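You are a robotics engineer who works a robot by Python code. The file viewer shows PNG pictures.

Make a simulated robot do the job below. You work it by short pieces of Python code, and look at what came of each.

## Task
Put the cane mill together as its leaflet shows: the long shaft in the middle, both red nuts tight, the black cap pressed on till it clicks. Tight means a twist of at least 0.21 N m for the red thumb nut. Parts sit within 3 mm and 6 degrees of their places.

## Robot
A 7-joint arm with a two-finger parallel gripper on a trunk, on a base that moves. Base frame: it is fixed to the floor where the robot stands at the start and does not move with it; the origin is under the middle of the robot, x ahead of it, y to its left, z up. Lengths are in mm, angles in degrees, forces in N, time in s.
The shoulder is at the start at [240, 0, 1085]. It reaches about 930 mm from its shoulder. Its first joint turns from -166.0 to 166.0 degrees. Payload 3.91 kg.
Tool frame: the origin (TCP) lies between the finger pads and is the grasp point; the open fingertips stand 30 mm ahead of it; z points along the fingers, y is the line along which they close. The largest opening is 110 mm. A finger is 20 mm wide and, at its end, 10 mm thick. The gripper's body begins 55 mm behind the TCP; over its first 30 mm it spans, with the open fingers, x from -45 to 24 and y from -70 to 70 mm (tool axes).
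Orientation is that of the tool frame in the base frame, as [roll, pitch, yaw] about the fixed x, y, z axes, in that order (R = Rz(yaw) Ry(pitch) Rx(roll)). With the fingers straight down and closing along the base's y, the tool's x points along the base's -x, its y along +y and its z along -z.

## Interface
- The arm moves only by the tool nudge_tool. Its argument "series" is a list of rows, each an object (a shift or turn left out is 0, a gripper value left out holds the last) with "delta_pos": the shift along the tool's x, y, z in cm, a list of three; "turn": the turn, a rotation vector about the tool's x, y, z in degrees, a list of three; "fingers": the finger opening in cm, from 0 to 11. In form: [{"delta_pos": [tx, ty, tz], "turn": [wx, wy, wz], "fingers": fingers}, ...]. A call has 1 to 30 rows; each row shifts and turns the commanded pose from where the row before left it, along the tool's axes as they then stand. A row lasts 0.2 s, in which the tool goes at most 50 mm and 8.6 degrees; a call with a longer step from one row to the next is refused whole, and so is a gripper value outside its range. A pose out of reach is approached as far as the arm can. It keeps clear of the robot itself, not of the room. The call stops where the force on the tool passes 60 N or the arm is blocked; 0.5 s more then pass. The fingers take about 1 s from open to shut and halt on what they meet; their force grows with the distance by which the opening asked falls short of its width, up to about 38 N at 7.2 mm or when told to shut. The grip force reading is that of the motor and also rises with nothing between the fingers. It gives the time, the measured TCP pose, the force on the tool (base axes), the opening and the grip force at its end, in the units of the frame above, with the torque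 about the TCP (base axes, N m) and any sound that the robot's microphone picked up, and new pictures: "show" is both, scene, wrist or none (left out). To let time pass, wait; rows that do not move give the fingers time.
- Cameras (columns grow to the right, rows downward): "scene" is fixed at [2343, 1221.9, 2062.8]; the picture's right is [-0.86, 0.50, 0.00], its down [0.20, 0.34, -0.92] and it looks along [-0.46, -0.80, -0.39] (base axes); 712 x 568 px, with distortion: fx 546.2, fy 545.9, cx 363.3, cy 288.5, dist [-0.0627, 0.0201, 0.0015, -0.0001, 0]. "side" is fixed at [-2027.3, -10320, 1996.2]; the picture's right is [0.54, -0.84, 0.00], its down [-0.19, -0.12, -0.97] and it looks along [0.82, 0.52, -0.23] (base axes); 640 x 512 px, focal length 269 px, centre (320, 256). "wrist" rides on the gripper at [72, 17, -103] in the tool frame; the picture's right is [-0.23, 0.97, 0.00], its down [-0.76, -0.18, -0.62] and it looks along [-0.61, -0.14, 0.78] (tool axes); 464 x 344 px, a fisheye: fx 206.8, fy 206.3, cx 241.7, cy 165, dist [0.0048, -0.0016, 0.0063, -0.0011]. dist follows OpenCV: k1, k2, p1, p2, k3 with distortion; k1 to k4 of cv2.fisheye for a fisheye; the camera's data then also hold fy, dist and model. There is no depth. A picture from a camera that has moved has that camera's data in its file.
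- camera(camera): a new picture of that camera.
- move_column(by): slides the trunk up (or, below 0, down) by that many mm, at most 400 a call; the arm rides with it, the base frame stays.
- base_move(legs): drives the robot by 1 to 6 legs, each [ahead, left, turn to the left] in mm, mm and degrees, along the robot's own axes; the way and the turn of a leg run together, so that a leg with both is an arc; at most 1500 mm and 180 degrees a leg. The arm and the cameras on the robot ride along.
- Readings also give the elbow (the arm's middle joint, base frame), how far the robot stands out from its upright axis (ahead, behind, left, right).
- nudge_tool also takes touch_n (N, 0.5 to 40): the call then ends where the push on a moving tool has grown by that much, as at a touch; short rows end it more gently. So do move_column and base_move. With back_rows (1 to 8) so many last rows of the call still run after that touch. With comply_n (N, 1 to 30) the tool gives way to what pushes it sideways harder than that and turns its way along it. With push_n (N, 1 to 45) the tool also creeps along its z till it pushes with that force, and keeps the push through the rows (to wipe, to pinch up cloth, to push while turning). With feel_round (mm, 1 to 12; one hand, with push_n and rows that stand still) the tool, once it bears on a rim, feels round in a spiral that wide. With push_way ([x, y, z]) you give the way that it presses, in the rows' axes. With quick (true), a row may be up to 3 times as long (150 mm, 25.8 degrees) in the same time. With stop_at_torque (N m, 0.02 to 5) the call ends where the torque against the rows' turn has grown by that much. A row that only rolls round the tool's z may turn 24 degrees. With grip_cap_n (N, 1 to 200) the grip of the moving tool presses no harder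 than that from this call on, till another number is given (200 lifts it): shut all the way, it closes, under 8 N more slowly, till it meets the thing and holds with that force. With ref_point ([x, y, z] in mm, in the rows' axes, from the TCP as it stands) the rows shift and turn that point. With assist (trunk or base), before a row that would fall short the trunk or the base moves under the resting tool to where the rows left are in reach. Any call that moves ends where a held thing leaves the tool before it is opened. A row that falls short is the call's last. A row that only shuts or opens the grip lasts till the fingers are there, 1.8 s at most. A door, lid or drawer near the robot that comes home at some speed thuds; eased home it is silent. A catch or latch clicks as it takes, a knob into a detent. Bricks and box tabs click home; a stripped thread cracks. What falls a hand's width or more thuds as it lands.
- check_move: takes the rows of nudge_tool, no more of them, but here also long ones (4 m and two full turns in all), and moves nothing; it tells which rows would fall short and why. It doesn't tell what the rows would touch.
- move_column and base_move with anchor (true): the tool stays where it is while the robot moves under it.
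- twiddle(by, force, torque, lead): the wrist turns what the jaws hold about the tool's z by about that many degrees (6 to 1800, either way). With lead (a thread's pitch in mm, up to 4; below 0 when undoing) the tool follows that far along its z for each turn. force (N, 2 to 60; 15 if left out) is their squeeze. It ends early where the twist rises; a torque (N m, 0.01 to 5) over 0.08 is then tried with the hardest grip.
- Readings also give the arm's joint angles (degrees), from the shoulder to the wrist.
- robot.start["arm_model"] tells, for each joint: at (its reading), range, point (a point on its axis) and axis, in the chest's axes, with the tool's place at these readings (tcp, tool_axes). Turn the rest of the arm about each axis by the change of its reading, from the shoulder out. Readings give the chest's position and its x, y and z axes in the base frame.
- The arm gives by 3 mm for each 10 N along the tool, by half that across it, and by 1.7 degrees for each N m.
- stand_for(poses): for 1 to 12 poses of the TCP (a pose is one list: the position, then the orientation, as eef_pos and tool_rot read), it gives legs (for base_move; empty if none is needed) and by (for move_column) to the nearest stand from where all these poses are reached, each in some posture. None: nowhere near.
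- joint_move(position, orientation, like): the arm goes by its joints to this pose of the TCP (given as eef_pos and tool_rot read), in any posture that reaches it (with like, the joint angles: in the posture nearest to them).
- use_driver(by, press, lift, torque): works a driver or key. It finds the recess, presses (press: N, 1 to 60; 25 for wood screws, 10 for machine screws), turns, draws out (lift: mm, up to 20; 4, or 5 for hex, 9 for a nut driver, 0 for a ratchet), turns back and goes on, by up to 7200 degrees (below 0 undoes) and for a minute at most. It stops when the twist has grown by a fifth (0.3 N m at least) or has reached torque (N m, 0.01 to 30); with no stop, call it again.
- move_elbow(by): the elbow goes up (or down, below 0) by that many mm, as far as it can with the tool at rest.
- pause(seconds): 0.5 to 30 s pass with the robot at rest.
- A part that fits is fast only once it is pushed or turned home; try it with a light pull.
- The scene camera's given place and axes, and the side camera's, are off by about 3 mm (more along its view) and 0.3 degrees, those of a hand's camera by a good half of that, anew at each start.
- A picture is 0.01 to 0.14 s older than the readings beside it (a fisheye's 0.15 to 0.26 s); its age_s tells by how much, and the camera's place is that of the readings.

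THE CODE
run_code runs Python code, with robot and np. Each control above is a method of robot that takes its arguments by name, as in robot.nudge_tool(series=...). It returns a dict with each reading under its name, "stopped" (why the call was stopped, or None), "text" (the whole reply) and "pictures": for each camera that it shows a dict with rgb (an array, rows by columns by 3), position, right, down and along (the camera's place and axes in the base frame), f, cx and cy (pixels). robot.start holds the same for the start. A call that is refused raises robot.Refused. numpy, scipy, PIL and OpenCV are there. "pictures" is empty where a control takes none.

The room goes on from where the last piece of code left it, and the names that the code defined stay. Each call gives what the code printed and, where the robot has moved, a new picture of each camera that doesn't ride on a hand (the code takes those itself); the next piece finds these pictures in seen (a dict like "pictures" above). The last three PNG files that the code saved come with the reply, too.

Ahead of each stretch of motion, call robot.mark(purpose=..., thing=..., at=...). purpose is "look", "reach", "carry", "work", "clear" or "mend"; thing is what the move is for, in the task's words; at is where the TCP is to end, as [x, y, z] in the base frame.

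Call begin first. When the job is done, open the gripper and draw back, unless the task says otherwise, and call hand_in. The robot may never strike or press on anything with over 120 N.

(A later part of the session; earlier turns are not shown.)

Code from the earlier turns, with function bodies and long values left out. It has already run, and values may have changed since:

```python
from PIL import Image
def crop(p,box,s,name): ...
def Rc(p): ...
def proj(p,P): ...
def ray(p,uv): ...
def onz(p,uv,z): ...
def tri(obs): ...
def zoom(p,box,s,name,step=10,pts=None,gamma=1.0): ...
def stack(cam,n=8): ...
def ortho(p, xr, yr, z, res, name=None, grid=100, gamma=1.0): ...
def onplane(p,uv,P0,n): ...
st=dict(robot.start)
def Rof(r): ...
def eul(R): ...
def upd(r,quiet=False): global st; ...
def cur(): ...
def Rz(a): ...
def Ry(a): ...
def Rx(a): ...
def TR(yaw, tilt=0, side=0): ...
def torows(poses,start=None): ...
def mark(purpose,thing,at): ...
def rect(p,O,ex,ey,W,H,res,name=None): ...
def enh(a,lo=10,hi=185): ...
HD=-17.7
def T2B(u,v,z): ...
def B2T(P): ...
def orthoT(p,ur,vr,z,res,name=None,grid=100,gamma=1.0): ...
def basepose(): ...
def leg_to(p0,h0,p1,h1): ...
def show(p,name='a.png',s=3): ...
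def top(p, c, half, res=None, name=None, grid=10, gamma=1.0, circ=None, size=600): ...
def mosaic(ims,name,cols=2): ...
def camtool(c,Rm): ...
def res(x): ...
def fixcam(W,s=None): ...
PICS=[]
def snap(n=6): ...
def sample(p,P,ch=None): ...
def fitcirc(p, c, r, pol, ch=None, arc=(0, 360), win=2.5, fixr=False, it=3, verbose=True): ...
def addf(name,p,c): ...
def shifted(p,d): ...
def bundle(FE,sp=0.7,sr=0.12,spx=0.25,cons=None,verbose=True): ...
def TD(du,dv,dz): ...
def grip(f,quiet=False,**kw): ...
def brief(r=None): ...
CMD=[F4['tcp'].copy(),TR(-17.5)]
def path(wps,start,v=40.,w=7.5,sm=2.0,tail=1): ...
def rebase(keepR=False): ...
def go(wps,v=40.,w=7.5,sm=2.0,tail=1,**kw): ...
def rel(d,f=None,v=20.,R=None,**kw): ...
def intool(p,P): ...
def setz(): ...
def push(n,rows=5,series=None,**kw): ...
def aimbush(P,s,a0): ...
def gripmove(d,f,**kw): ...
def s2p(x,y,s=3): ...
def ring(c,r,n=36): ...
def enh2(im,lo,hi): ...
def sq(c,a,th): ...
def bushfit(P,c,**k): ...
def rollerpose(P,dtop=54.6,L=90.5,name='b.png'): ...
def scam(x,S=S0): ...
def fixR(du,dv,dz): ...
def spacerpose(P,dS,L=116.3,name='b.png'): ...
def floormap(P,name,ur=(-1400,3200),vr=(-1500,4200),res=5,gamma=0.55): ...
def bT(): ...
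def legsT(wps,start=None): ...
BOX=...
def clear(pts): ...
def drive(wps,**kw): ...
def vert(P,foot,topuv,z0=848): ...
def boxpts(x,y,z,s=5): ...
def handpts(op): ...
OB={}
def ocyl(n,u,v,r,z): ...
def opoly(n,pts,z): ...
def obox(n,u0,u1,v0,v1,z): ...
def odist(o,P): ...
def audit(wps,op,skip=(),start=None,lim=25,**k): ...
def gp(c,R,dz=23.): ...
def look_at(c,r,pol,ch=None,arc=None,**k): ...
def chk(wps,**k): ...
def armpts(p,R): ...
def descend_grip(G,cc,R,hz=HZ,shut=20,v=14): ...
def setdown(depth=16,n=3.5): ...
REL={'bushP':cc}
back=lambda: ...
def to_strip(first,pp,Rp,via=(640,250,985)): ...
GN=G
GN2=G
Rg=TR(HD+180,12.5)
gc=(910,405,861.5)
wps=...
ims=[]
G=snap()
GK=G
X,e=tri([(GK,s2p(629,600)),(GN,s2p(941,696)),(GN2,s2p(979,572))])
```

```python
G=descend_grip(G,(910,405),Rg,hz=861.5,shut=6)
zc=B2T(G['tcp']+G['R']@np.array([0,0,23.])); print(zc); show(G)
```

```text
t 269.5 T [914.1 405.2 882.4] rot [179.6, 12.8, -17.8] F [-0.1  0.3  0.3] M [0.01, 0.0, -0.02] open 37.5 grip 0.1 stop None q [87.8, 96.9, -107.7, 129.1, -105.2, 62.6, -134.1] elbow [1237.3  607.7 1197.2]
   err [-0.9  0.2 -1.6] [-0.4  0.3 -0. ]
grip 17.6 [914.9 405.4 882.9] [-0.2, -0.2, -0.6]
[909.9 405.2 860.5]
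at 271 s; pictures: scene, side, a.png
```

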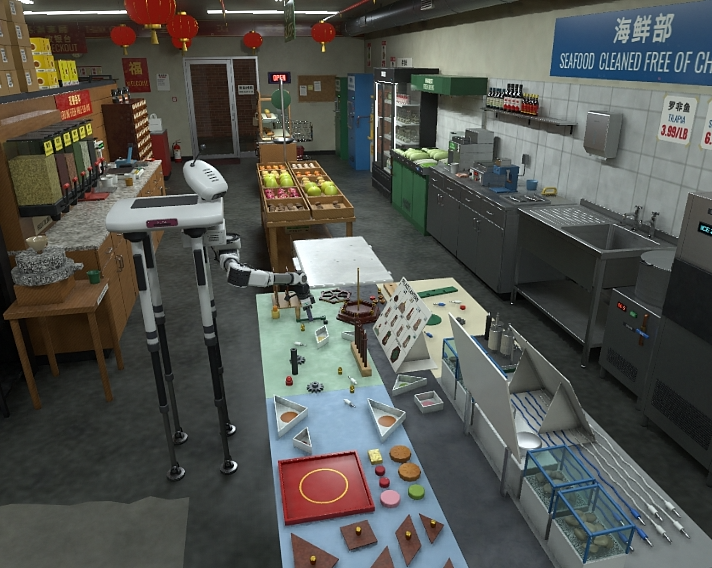

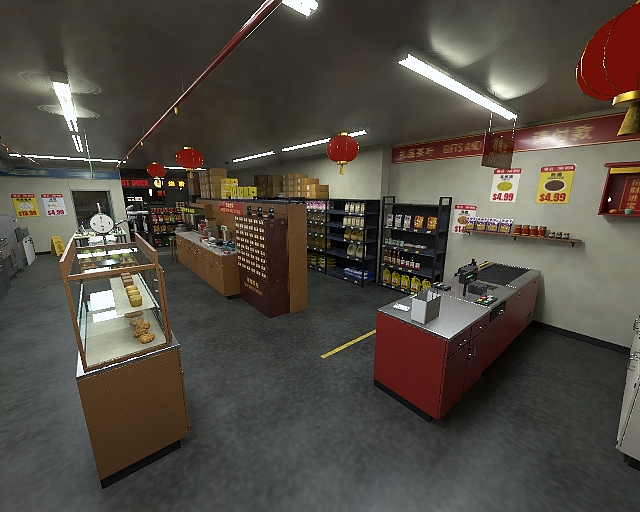

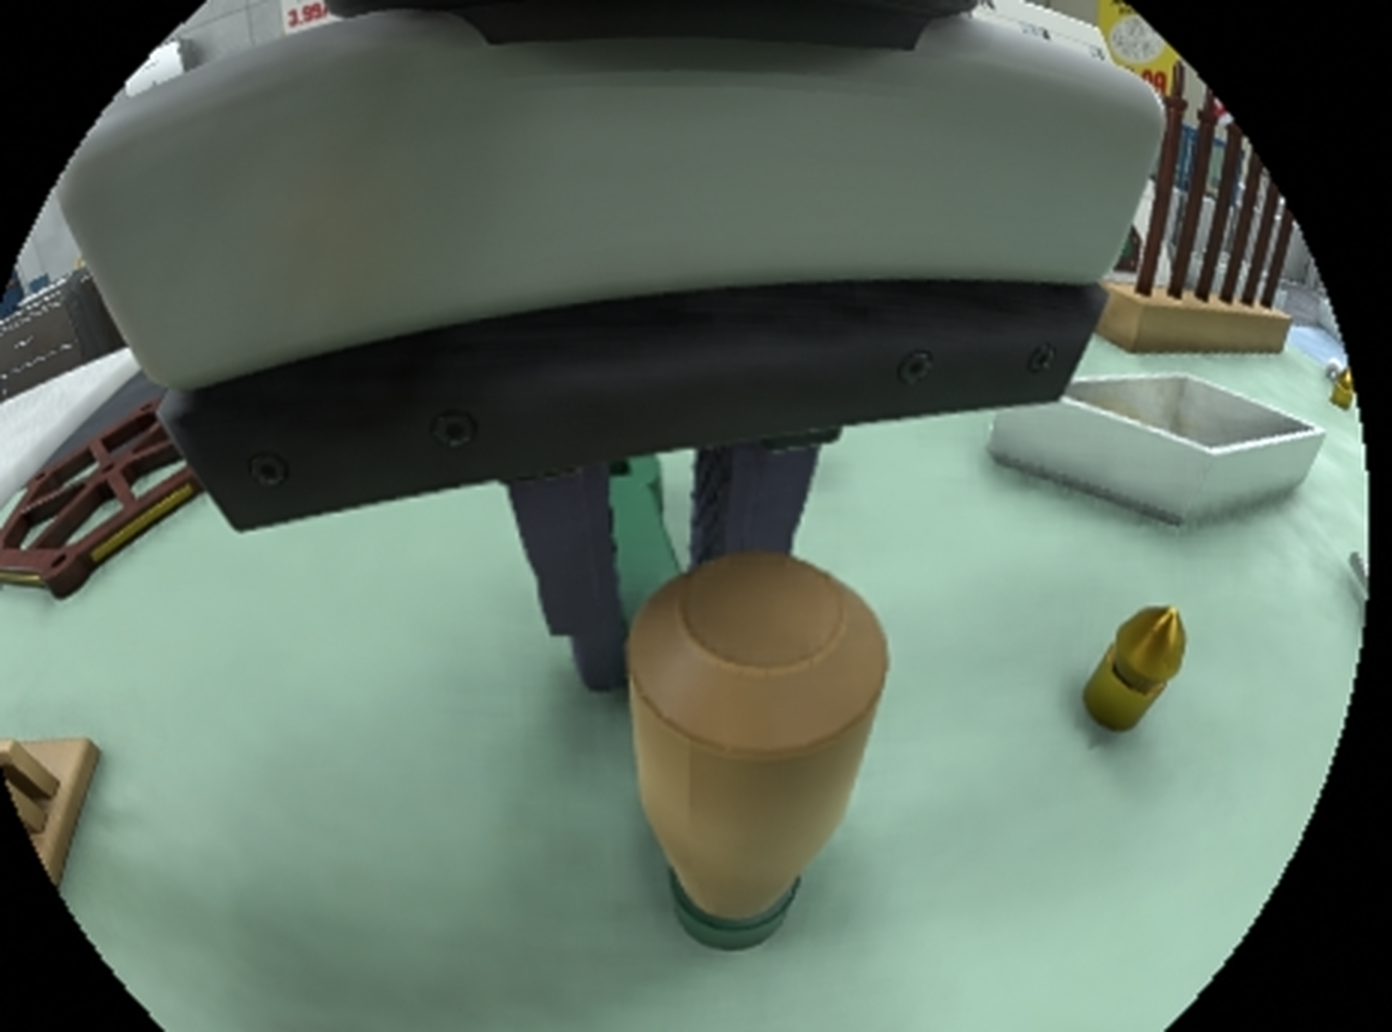

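```python
del OB['crank'], OB['crank handle']
CMD[0]=G['tcp'].copy()
pp=gp((563,38,860.5),Rg)
w2=[(CMD[0]+TD(0,0,45),None,None,25),(T2B(880,340,985),None),(T2B(780,240,985),None),(T2B(630,85,975),None),(pp+TD(5,2,50),None),(pp+[0,0,9],None,None,16)]
audit(w2,17); chk(w2)
mark('carry','crank',pp)
go(w2)
G=snap(); show(G); print(B2T(G['tcp']))
```

```text
rows 21 max stretch 713 {}
in reach
t 275.1 T [566.8  36.7 892.6] rot [179.7, 12.8, -18.0] F [-0.2 -0.4 -1.4] M [0.03, 0.05, 0.04] open 17.4 grip 38.2 stop None q [-1.8, 87.0, -100.5, 30.1, -89.5, 71.3, -145.5] elbow [ 931.6  202.6 1139.6]
   err [-1.2 -1.3  0.6] [-0.3  0.3 -0.2]
[567.4  36.5 893.4]
at 275 s; pictures: scene, side, a.png
```

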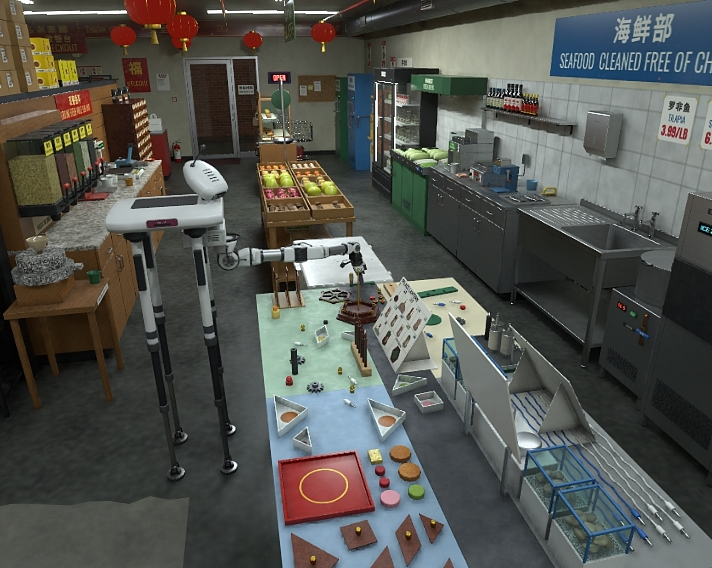

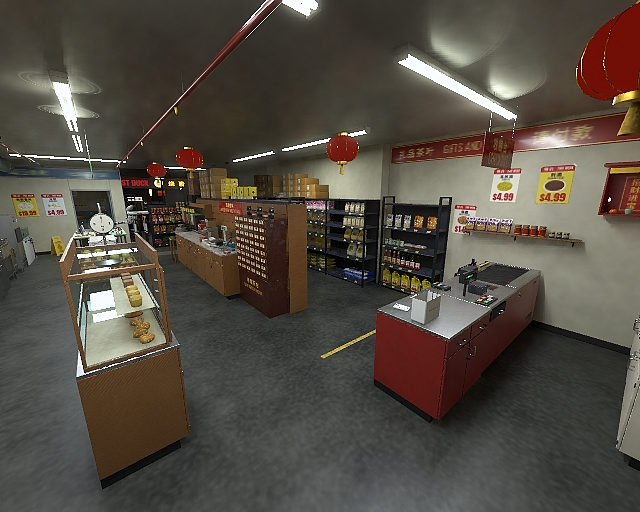

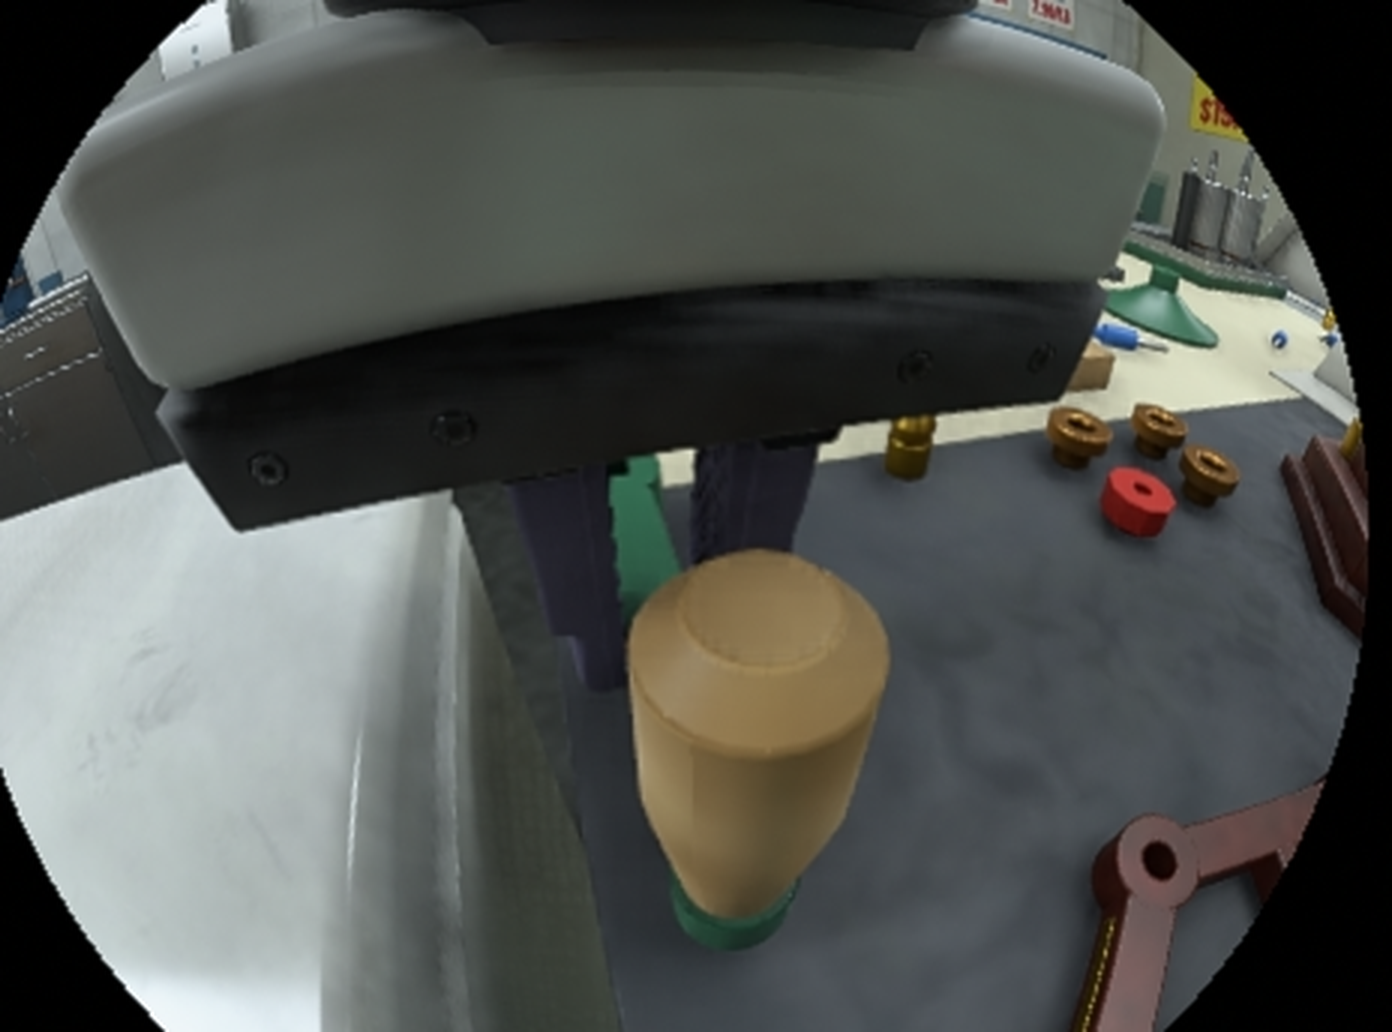

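```python
G=setdown(18,4)
if st['stopped']:
    CMD[0]=G['tcp'].copy()
    mark('clear','crank',T2B(620,90,1000))
    grip(32,quiet=True); brief()
    G=snap(); show(G)
    orthoT(G,(470,760),(-30,260),848,0.45,'b.png',grid=20,gamma=0.8)
```

```text
>> stopped in row 6: the force on the tool changed by as much as was asked; the commanded pose now lies on the row's line, as far along as the tool got
STOPPED stopped in row 6: the force on the tool changed by as much as was asked; the commanded pose now lies on the row's line, as far along as the tool got
t 276.9 T [566.1  36.4 882.7] rot [179.7, 12.7, -17.9] F [-0.8  0.1  0.7] M [0.0, -0.16, 0.02] open 17.4 grip 38.3 stop stopped in row 6: the force on the tool changed by as much as was asked; the commanded pose now lies on the row's line, as far along as the tool got q [-3.1, 85.8, -100.4, 27.4, -89.4, 70.5, -146.9] elbow [ 932.   192.6 1130.5]
   err [-1.9 -1.6  8.7] [-0.3  0.2 -0.1]
down [566.5  36.5 883.1]
t 277.6 T [566.1  36.5 882.6] rot [179.7, 12.7, -17.9] F [0.4 0.8 0.2] M [0.0, 0.02, 0.04] open 32.2 grip 0.1 stop None q [-3.0, 85.8, -100.4, 27.5, -89.4, 70.5, -146.9] elbow [ 932.   192.6 1130.5]
at 278 s; pictures: scene, side, a.png, b.png
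```

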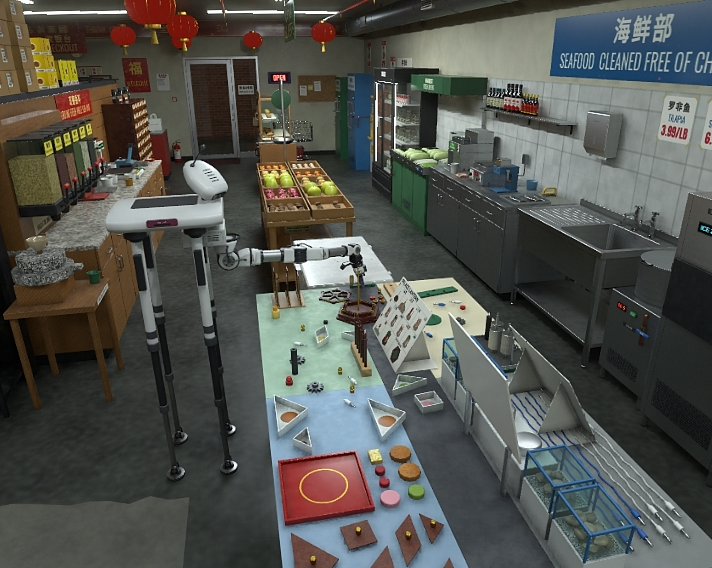

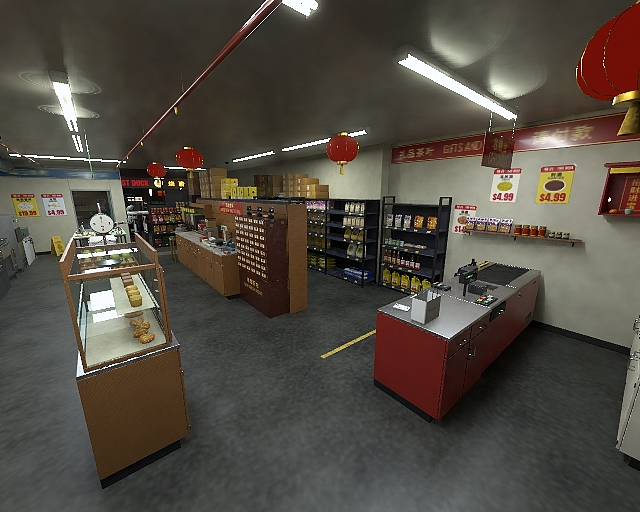

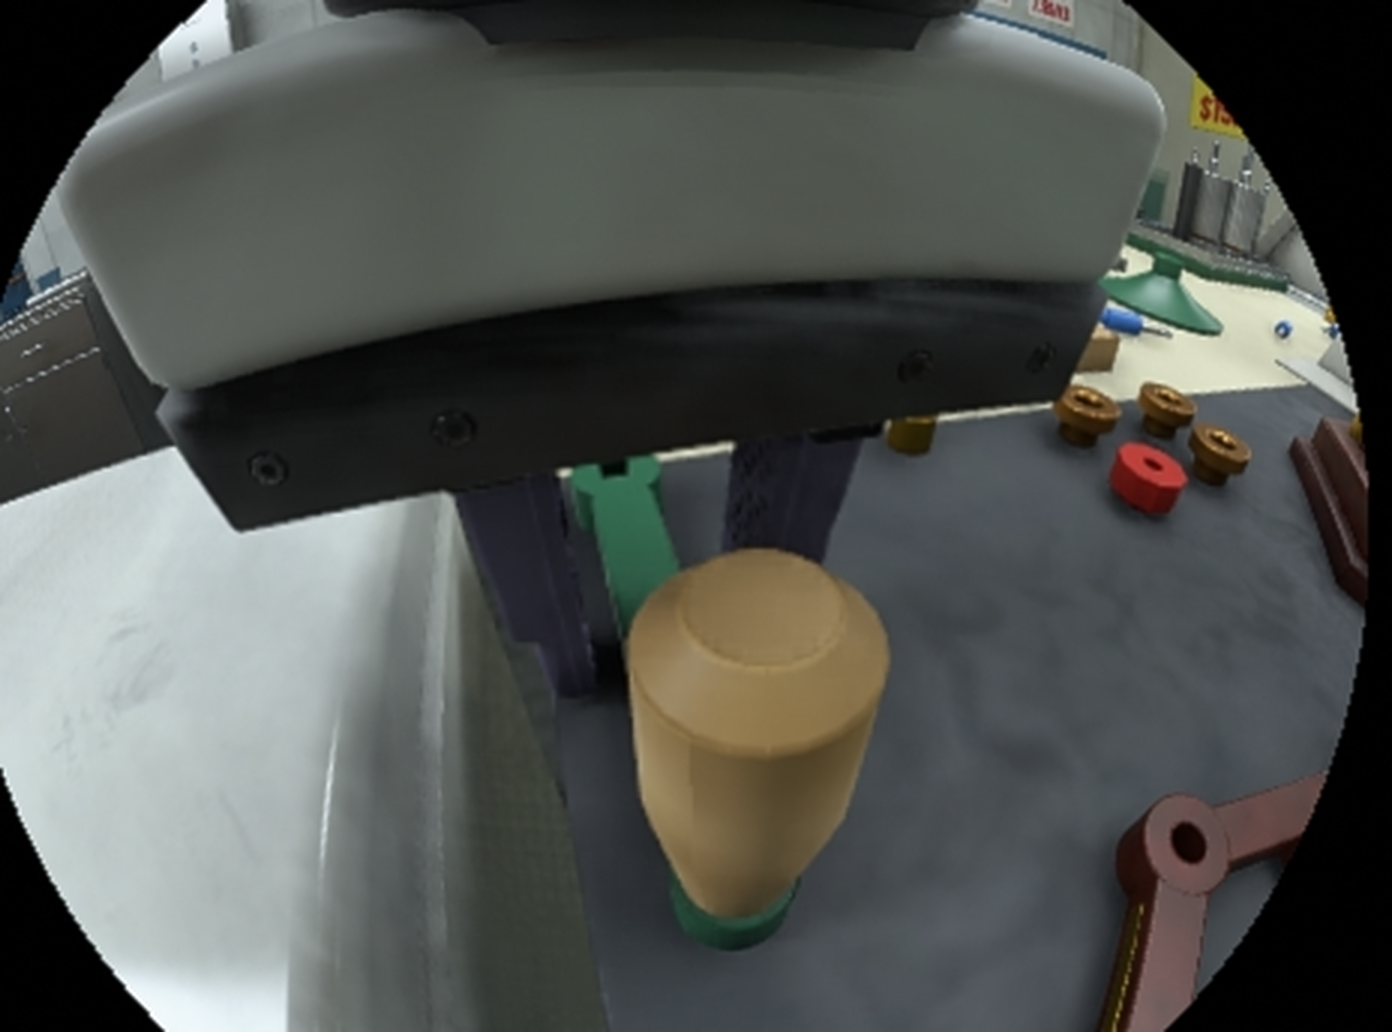

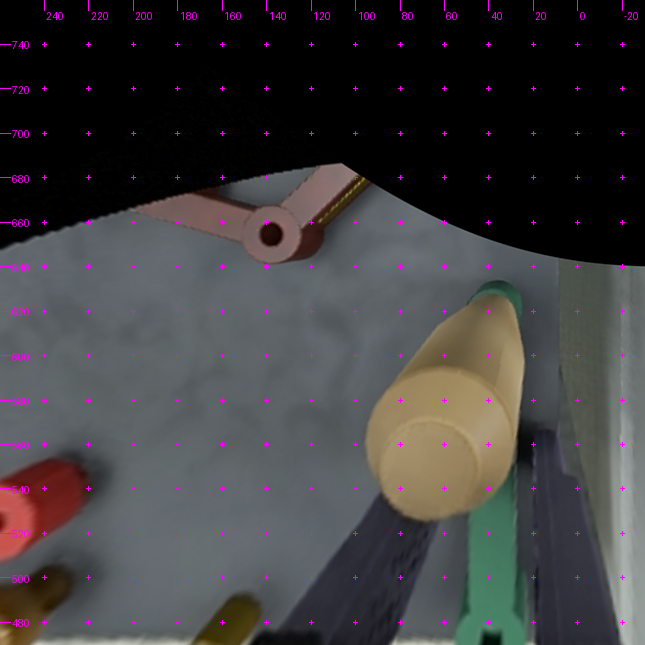

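```python
opoly('crankS',[(485,23),(638,23),(638,51),(485,51)],864); ocyl('crank handleS',626,37,12,927); REL['crankhub']=np.array([499,37,864.])
CMD[0]=G['tcp'].copy()
Rg=TR(HD+185,12.5)
gc=(841,460,861.5)
ph=gp(gc,Rg)+TD(0,0,50)
wps=[(CMD[0]+TD(0,0,50),None,None,28),(T2B(580,85,985),None),(T2B(780,275,985),Rg,38),(ph+TD(-5,-40,30),Rg),(ph,Rg,None,25)]
audit(wps,32); chk(wps+[(gp(gc,Rg),Rg)])
mark('reach','black cap',gp(gc,Rg))
go(wps)
G,cc=look_at((841,460,865),10.5,1,None,arc=80,fixr=False,win=4)
print(B2T(G['tcp']))
```

```text
rows 20 max stretch 716 {('crankS', 'hand'): (2, 0), ('crank handleS', 'hand'): (17, 0)}
in reach
t 281.8 T [849.2 461.3 929.7] rot [179.6, 12.8, -12.9] F [ 0.  -0.1 -0.9] M [0.01, -0.01, -0.01] open 38.2 grip 0.1 stop None q [85.0, 98.4, -101.0, 114.1, -92.0, 64.8, -154.3] elbow [1215.4  605.1 1210.4]
   err [ 3.3  0.9 -4.3] [-0.4  0.3 -0.1]
circle [843.4 460.7 865. ] r 10.85 rms 0.09 n 32
[849.9 461.2 929.5]
at 282 s; pictures: scene, side, b.png, a.png
```

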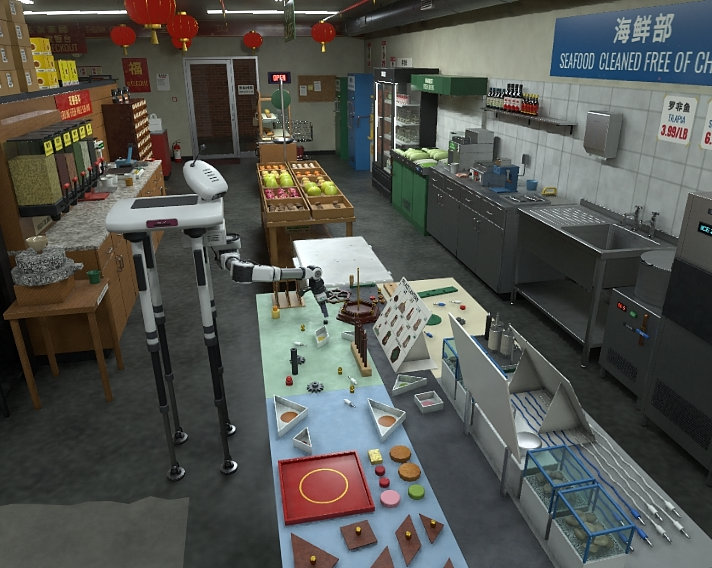

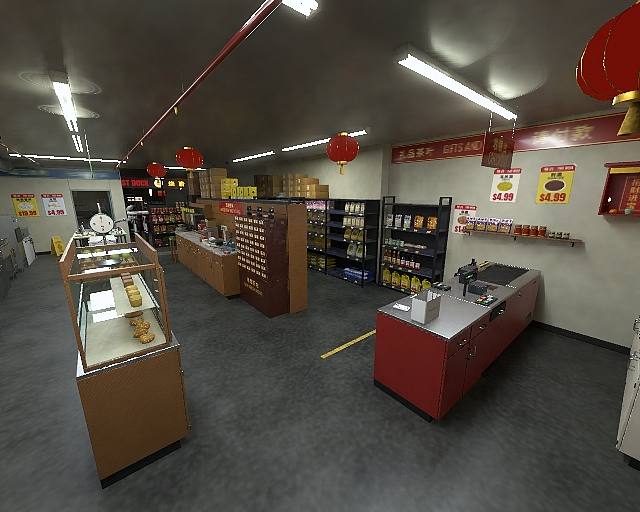

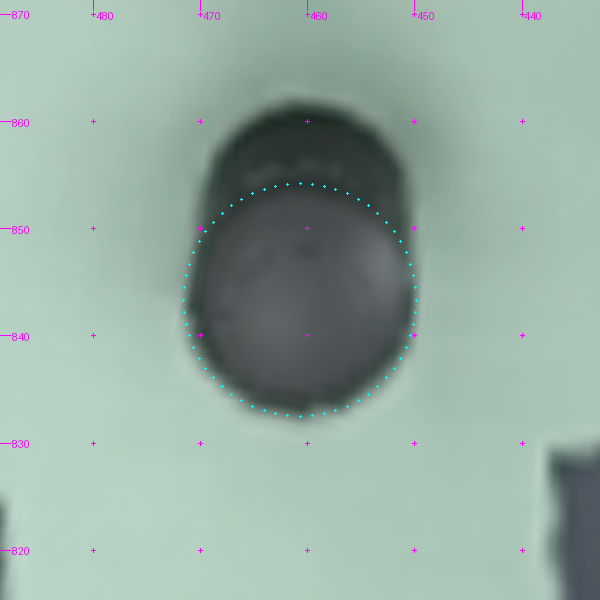

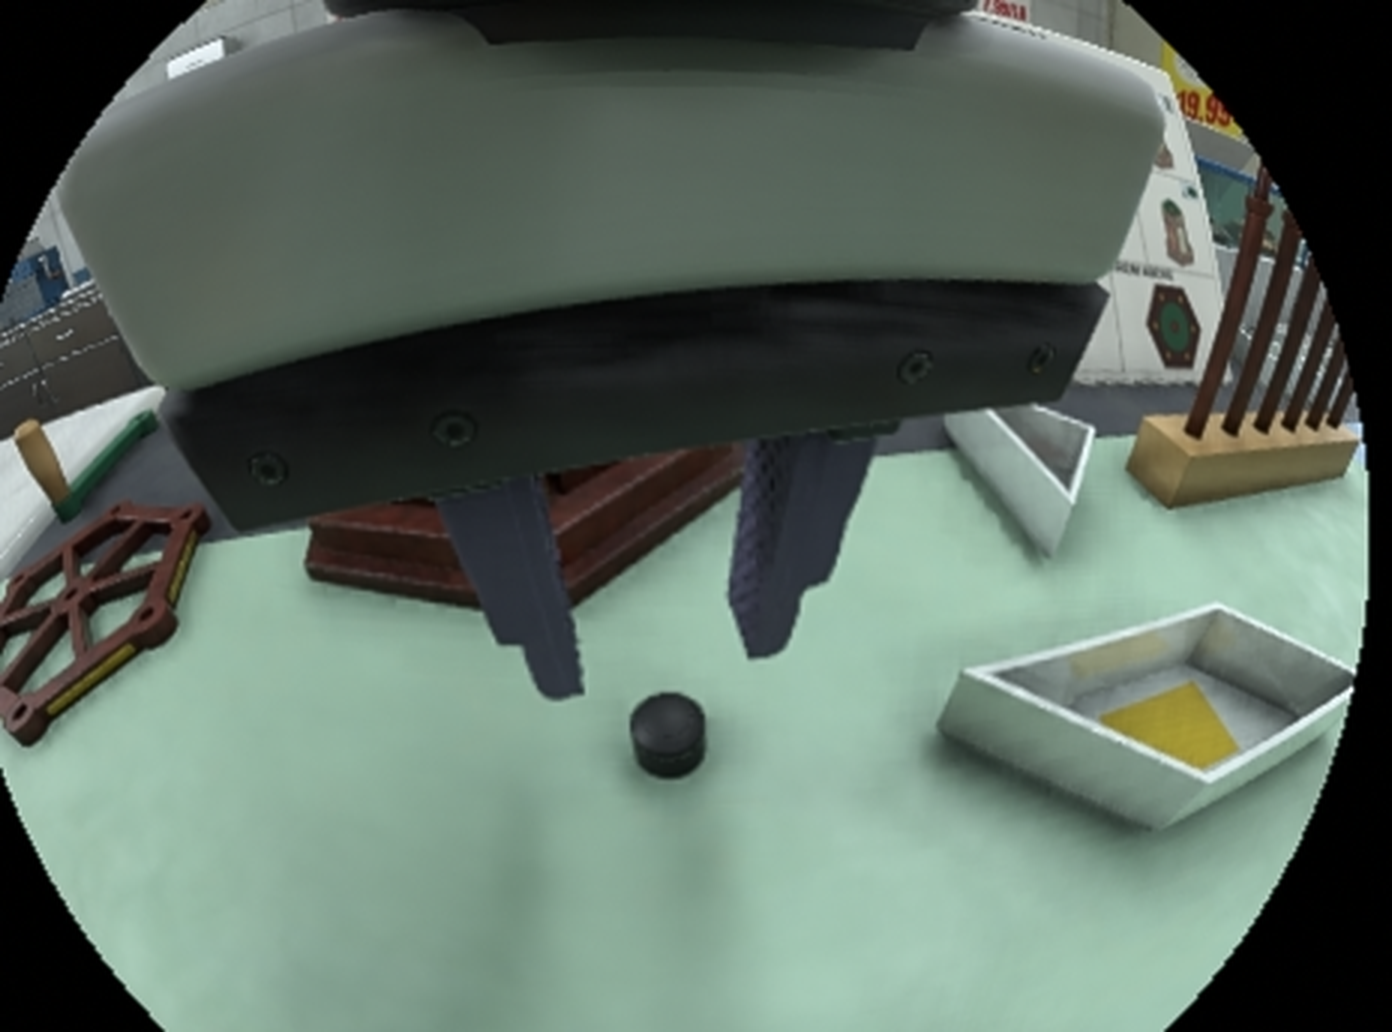

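```python
GCAP=G
G=descend_grip(G,(842.8,460.7),Rg,hz=861.5,shut=12)
GCAP2=G
zc=B2T(G['tcp']+G['R']@np.array([0,0,23.])); print(zc); show(G,'b.png')
if 17<st['opening']<24:
    del OB['cap']
    Rp=TR(HD+183,12.5)
    pp=gp((588,232,zc[2]),Rp)
    CMD[0]=G['tcp'].copy()
    w2=[(CMD[0]+TD(0,0,45),None,None,25),(T2B(825,360,975),None),(T2B(770,280,975),None),(T2B(660,245,975),Rp),(pp+TD(3,0,50),Rp),(pp+[0,0,8],Rp,None,16)]
    audit(w2,21); chk(w2)
    mark('carry','black cap',pp)
    go(w2)
    G=setdown(16,3.5)
    show(G)
```

```text
t 283.4 T [846.3 461.1 884.3] rot [179.7, 12.7, -12.7] F [ 0.1 -0.7  0. ] M [-0.01, -0.03, 0.02] open 38.2 grip 0.1 stop None q [83.5, 95.2, -105.8, 112.4, -96.9, 61.8, -153.4] elbow [1209.5  603.2 1189.1]
   err [-1.5 -0.   0.3] [-0.3  0.2  0.1]
grip 20.9 [847.4 461.4 885. ] [0.4, -0.6, -0.2]
[842.3 460.8 862.6]
rows 18 max stretch 656 {('nutS', 'hand'): (20, 16)}
in reach
t 288.0 T [590.9 233.  893.9] rot [179.8, 12.8, -14.6] F [-1.   0.2  0.9] M [0.02, 0.01, 0.0] open 20.9 grip 33.8 stop None q [29.1, 89.8, -102.1, 60.5, -90.5, 68.2, -149.6] elbow [ 955.7  390.8 1154. ]
   err [-2.   0.7  0.9] [-0.2  0.3  0.1]
  >> stopped in row 6: the force on the tool changed by as much as was asked; the commanded pose now lies on the row's line, as far along as the tool got
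STOPPED stopped in row 6: the force on the tool changed by as much as was asked; the commanded pose now lies on the row's line, as far along as the tool got
t 289.7 T [590.9 232.9 883.8] rot [179.8, 12.8, -14.6] F [0.2 0.4 0.6] M [-0.03, 0.01, 0.01] open 20.9 grip 32.9 stop stopped in row 6: the force on the tool changed by as much as was asked; the commanded pose now lies on the row's line, as far along as the tool got q [29.0, 89.0, -102.5, 60.0, -90.9, 67.6, -149.6] elbow [ 954.   389.8 1149.5]
   err [-2.1  0.6  6.8] [-0.2  0.3  0.1]
down [591.4 232.5 883.8]
at 290 s; pictures: scene, side, b.png, a.png
```

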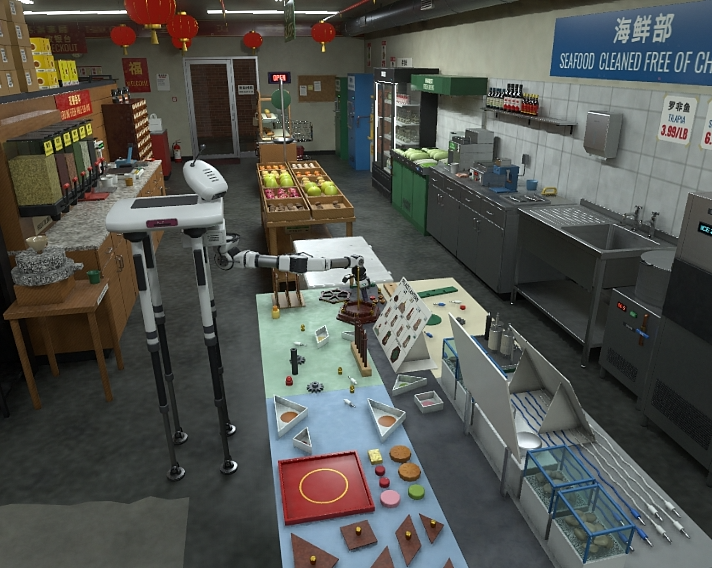

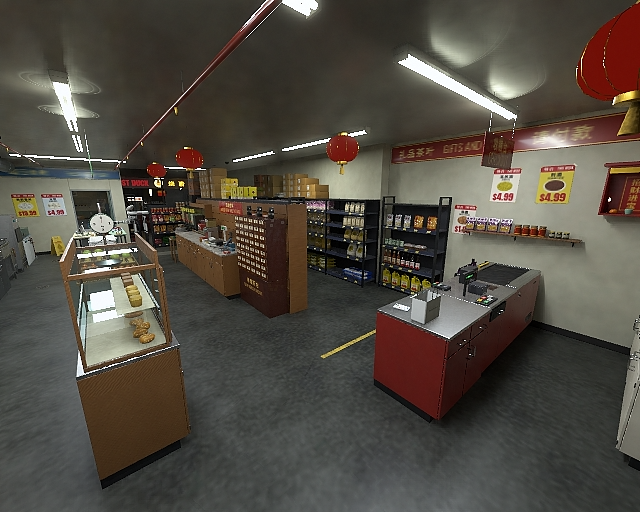

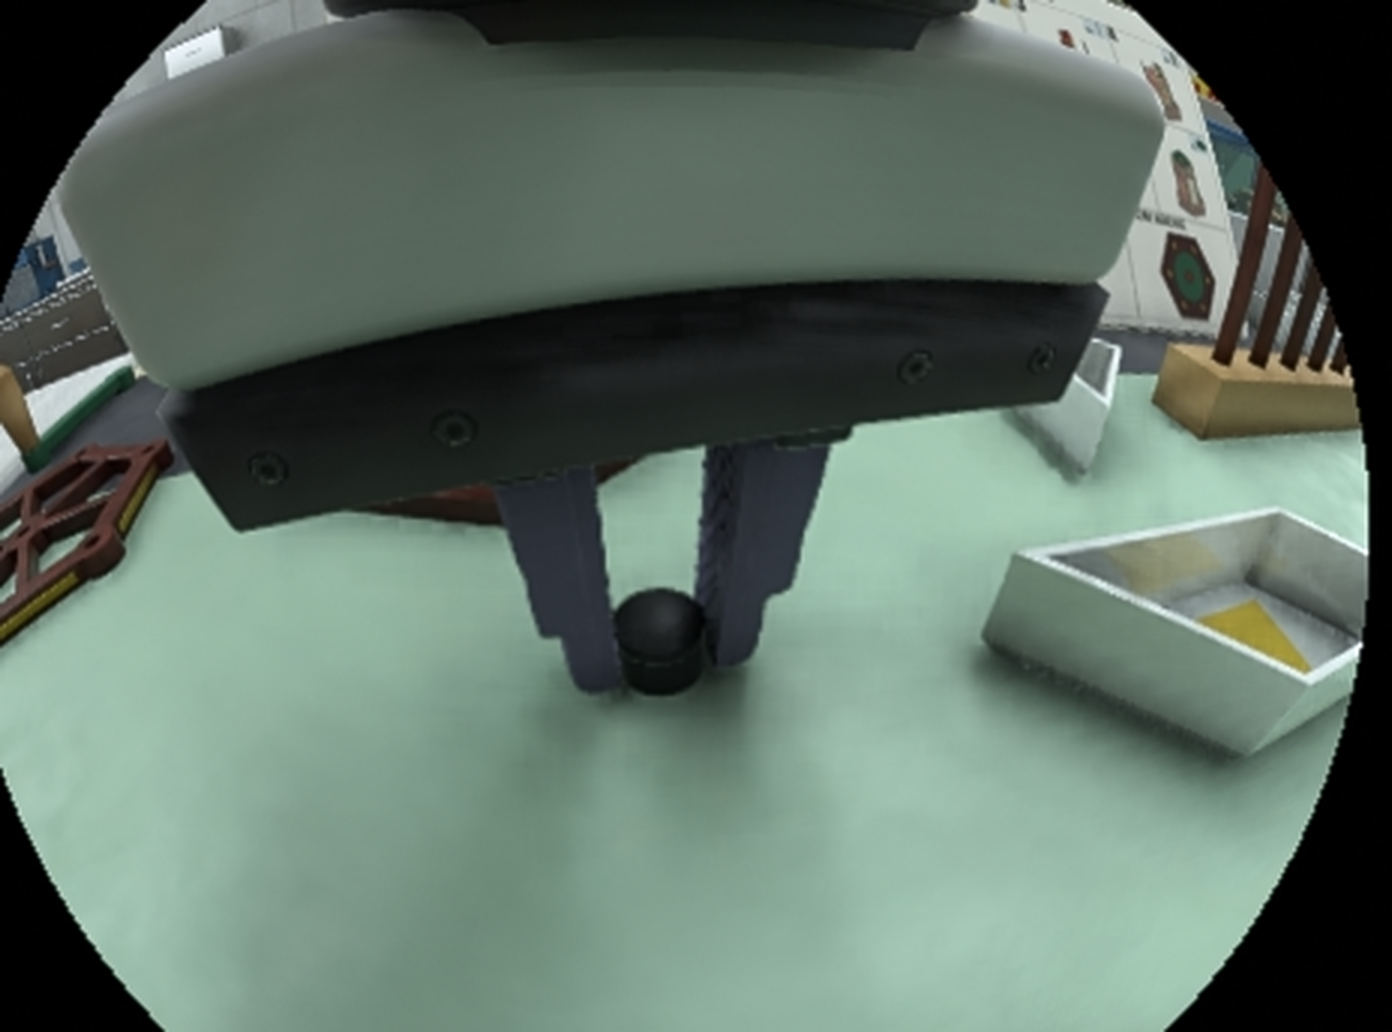

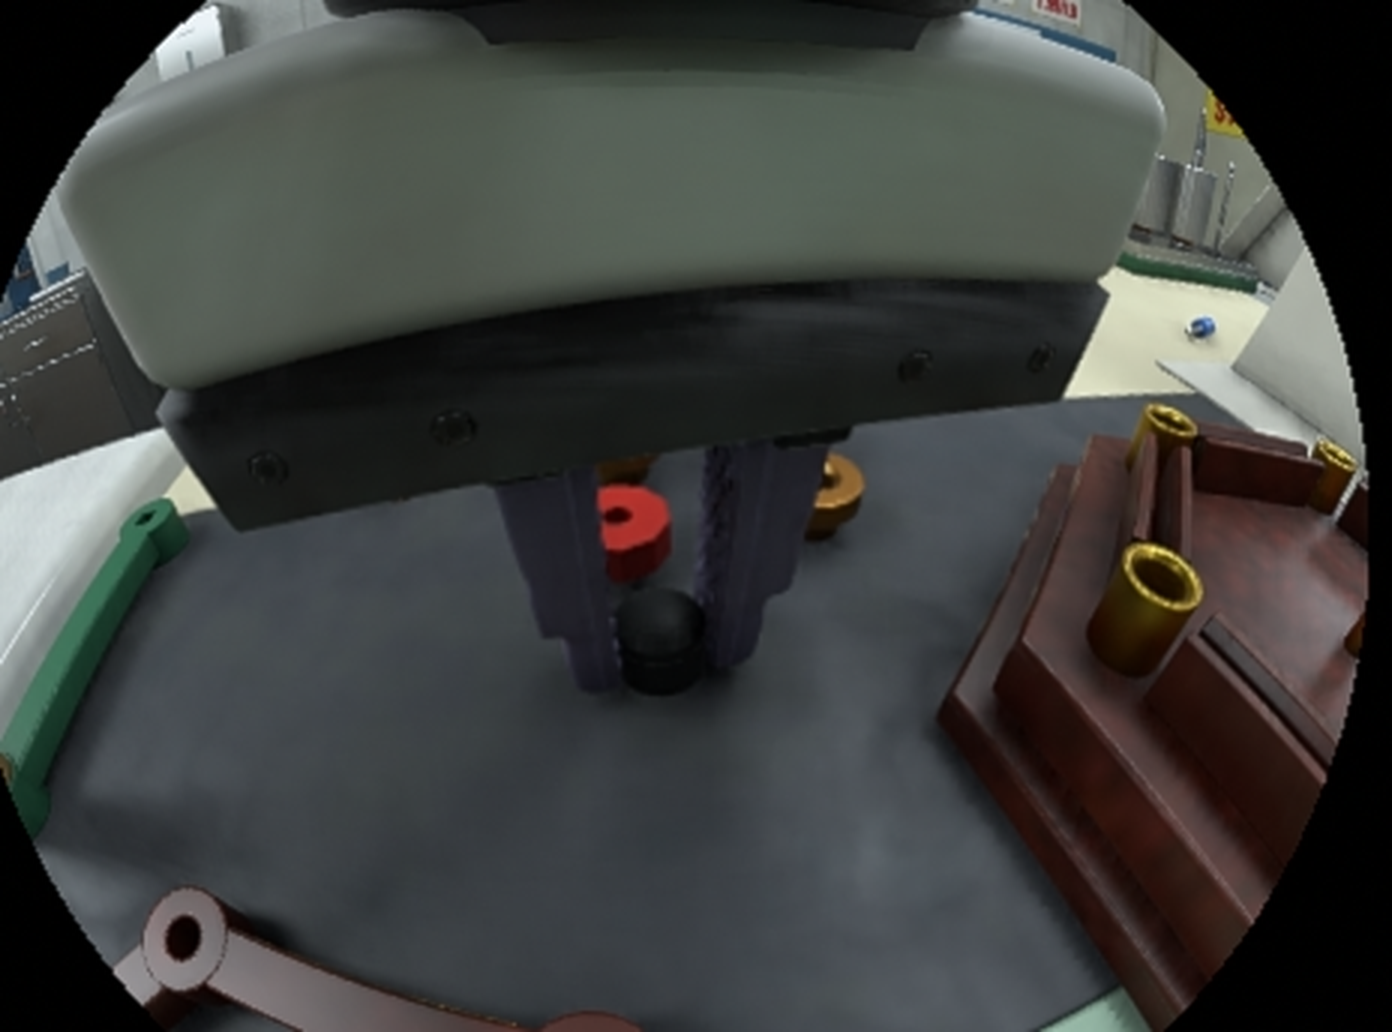

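```python
CMD[0]=G['tcp'].copy()
mark('clear','black cap',T2B(790,290,1000))
grip(36,quiet=True); brief()
G=snap()
cc=B2T(G['tcp']+G['R']@intool(GCAP2,T2B(842.5,460.7,864))); print(cc)
ocyl('capS',cc[0],cc[1],11,865); REL['capS']=cc
CMD[0]=G['tcp'].copy()
Rg=TR(HD+130,16)
gc=(1017,810,873)
ph=gp(gc,Rg)+TD(0,0,50)
wps=[(CMD[0]+TD(5,0,50),None,None,28),(T2B(670,250,985),None),(T2B(800,300,1005),None),(T2B(930,520,1020),TR(HD+150,16),42),(ph+TD(-5,-70,45),Rg),(ph,Rg,None,25)]
audit(wps,36)
w1=[(gp(gc,Rg),Rg)]
audit(w1,42,start=[ph,Rg])
Rp=TR(HD+188,16)
pp=gp((536,90,873),Rp)
w2=[(gp(gc,Rg)+TD(0,0,50),Rg),(T2B(1000,720,1020),Rg),(T2B(920,500,1020),TR(HD+155,16)),(T2B(790,270,1010),Rp),(T2B(600,130,990),Rp),(pp+TD(5,3,55),Rp),(pp,Rp)]
audit(w2,24,start=[gp(gc,Rg),Rg],skip=('gear1','gear1 hub'))
chk(wps+w1+w2)
```

```text
t 290.2 T [590.9 232.9 883.7] rot [179.8, 12.8, -14.6] F [ 0.1 -0.4  0. ] M [-0.02, 0.0, 0.0] open 35.9 grip 0.1 stop None q [29.0, 89.0, -102.5, 60.1, -90.9, 67.5, -149.6] elbow [ 956.3  393.3 1147.8]
[586.6 232.  862.7]
rows 27 max stretch 657 {('nutS', 'hand'): (22, 0), ('capS', 'hand'): (7, 0)}
rows 5 max stretch 563 {('gear1 hub', 'hand'): (6, 3), ('gear1', 'hand'): (4, 3)}
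rows 29 max stretch 712 {('crankS', 'hand'): (16, 27)}
in reach
at 290 s; pictures: scene, side
```

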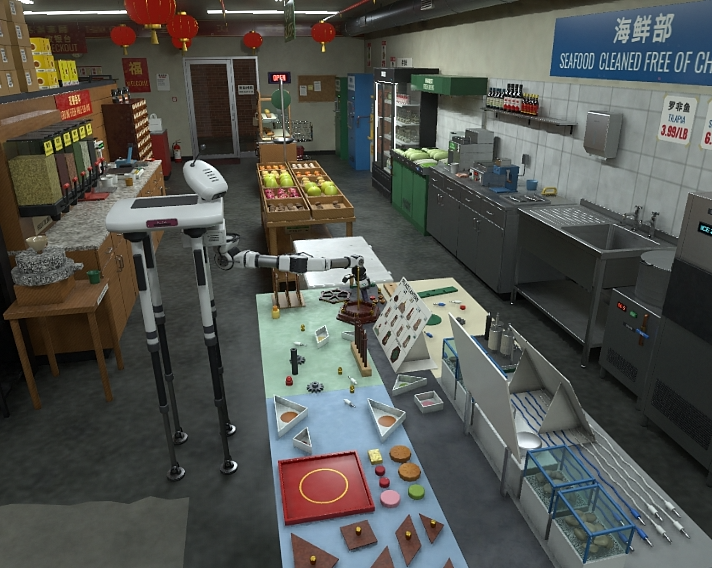

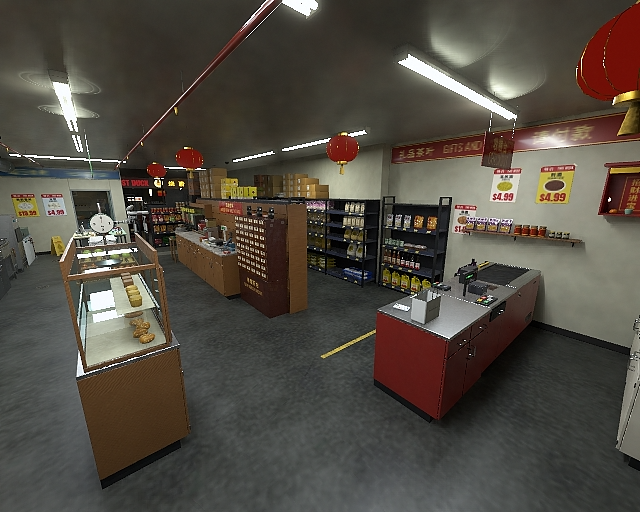

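```python
mark('reach','gear',gp(gc,Rg))
go(wps)
G=snap(); show(G); print(B2T(G['tcp'])); GG1=G
mosaic([top(G,(1017,810,875),45,gamma=0.7),top(G,(1017,810,859),45,gamma=0.7)],'b.png')
```

```text
t 296.0 T [1019.6  803.7  942. ] rot [179.8, 16.0, -67.8] F [ 0.3 -0.3 -1. ] M [0.0, -0.01, -0.02] open 41.8 grip 0.1 stop None q [110.3, 97.2, -101.1, 89.9, -90.9, 65.0, -148.2] elbow [1373.9  604.  1201.9]
   err [-1.5 -1.4 -3.1] [-0.1  0.1 -0. ]
[1020.1  802.8  942.4]
at 296 s; pictures: scene, side, a.png, b.png
```

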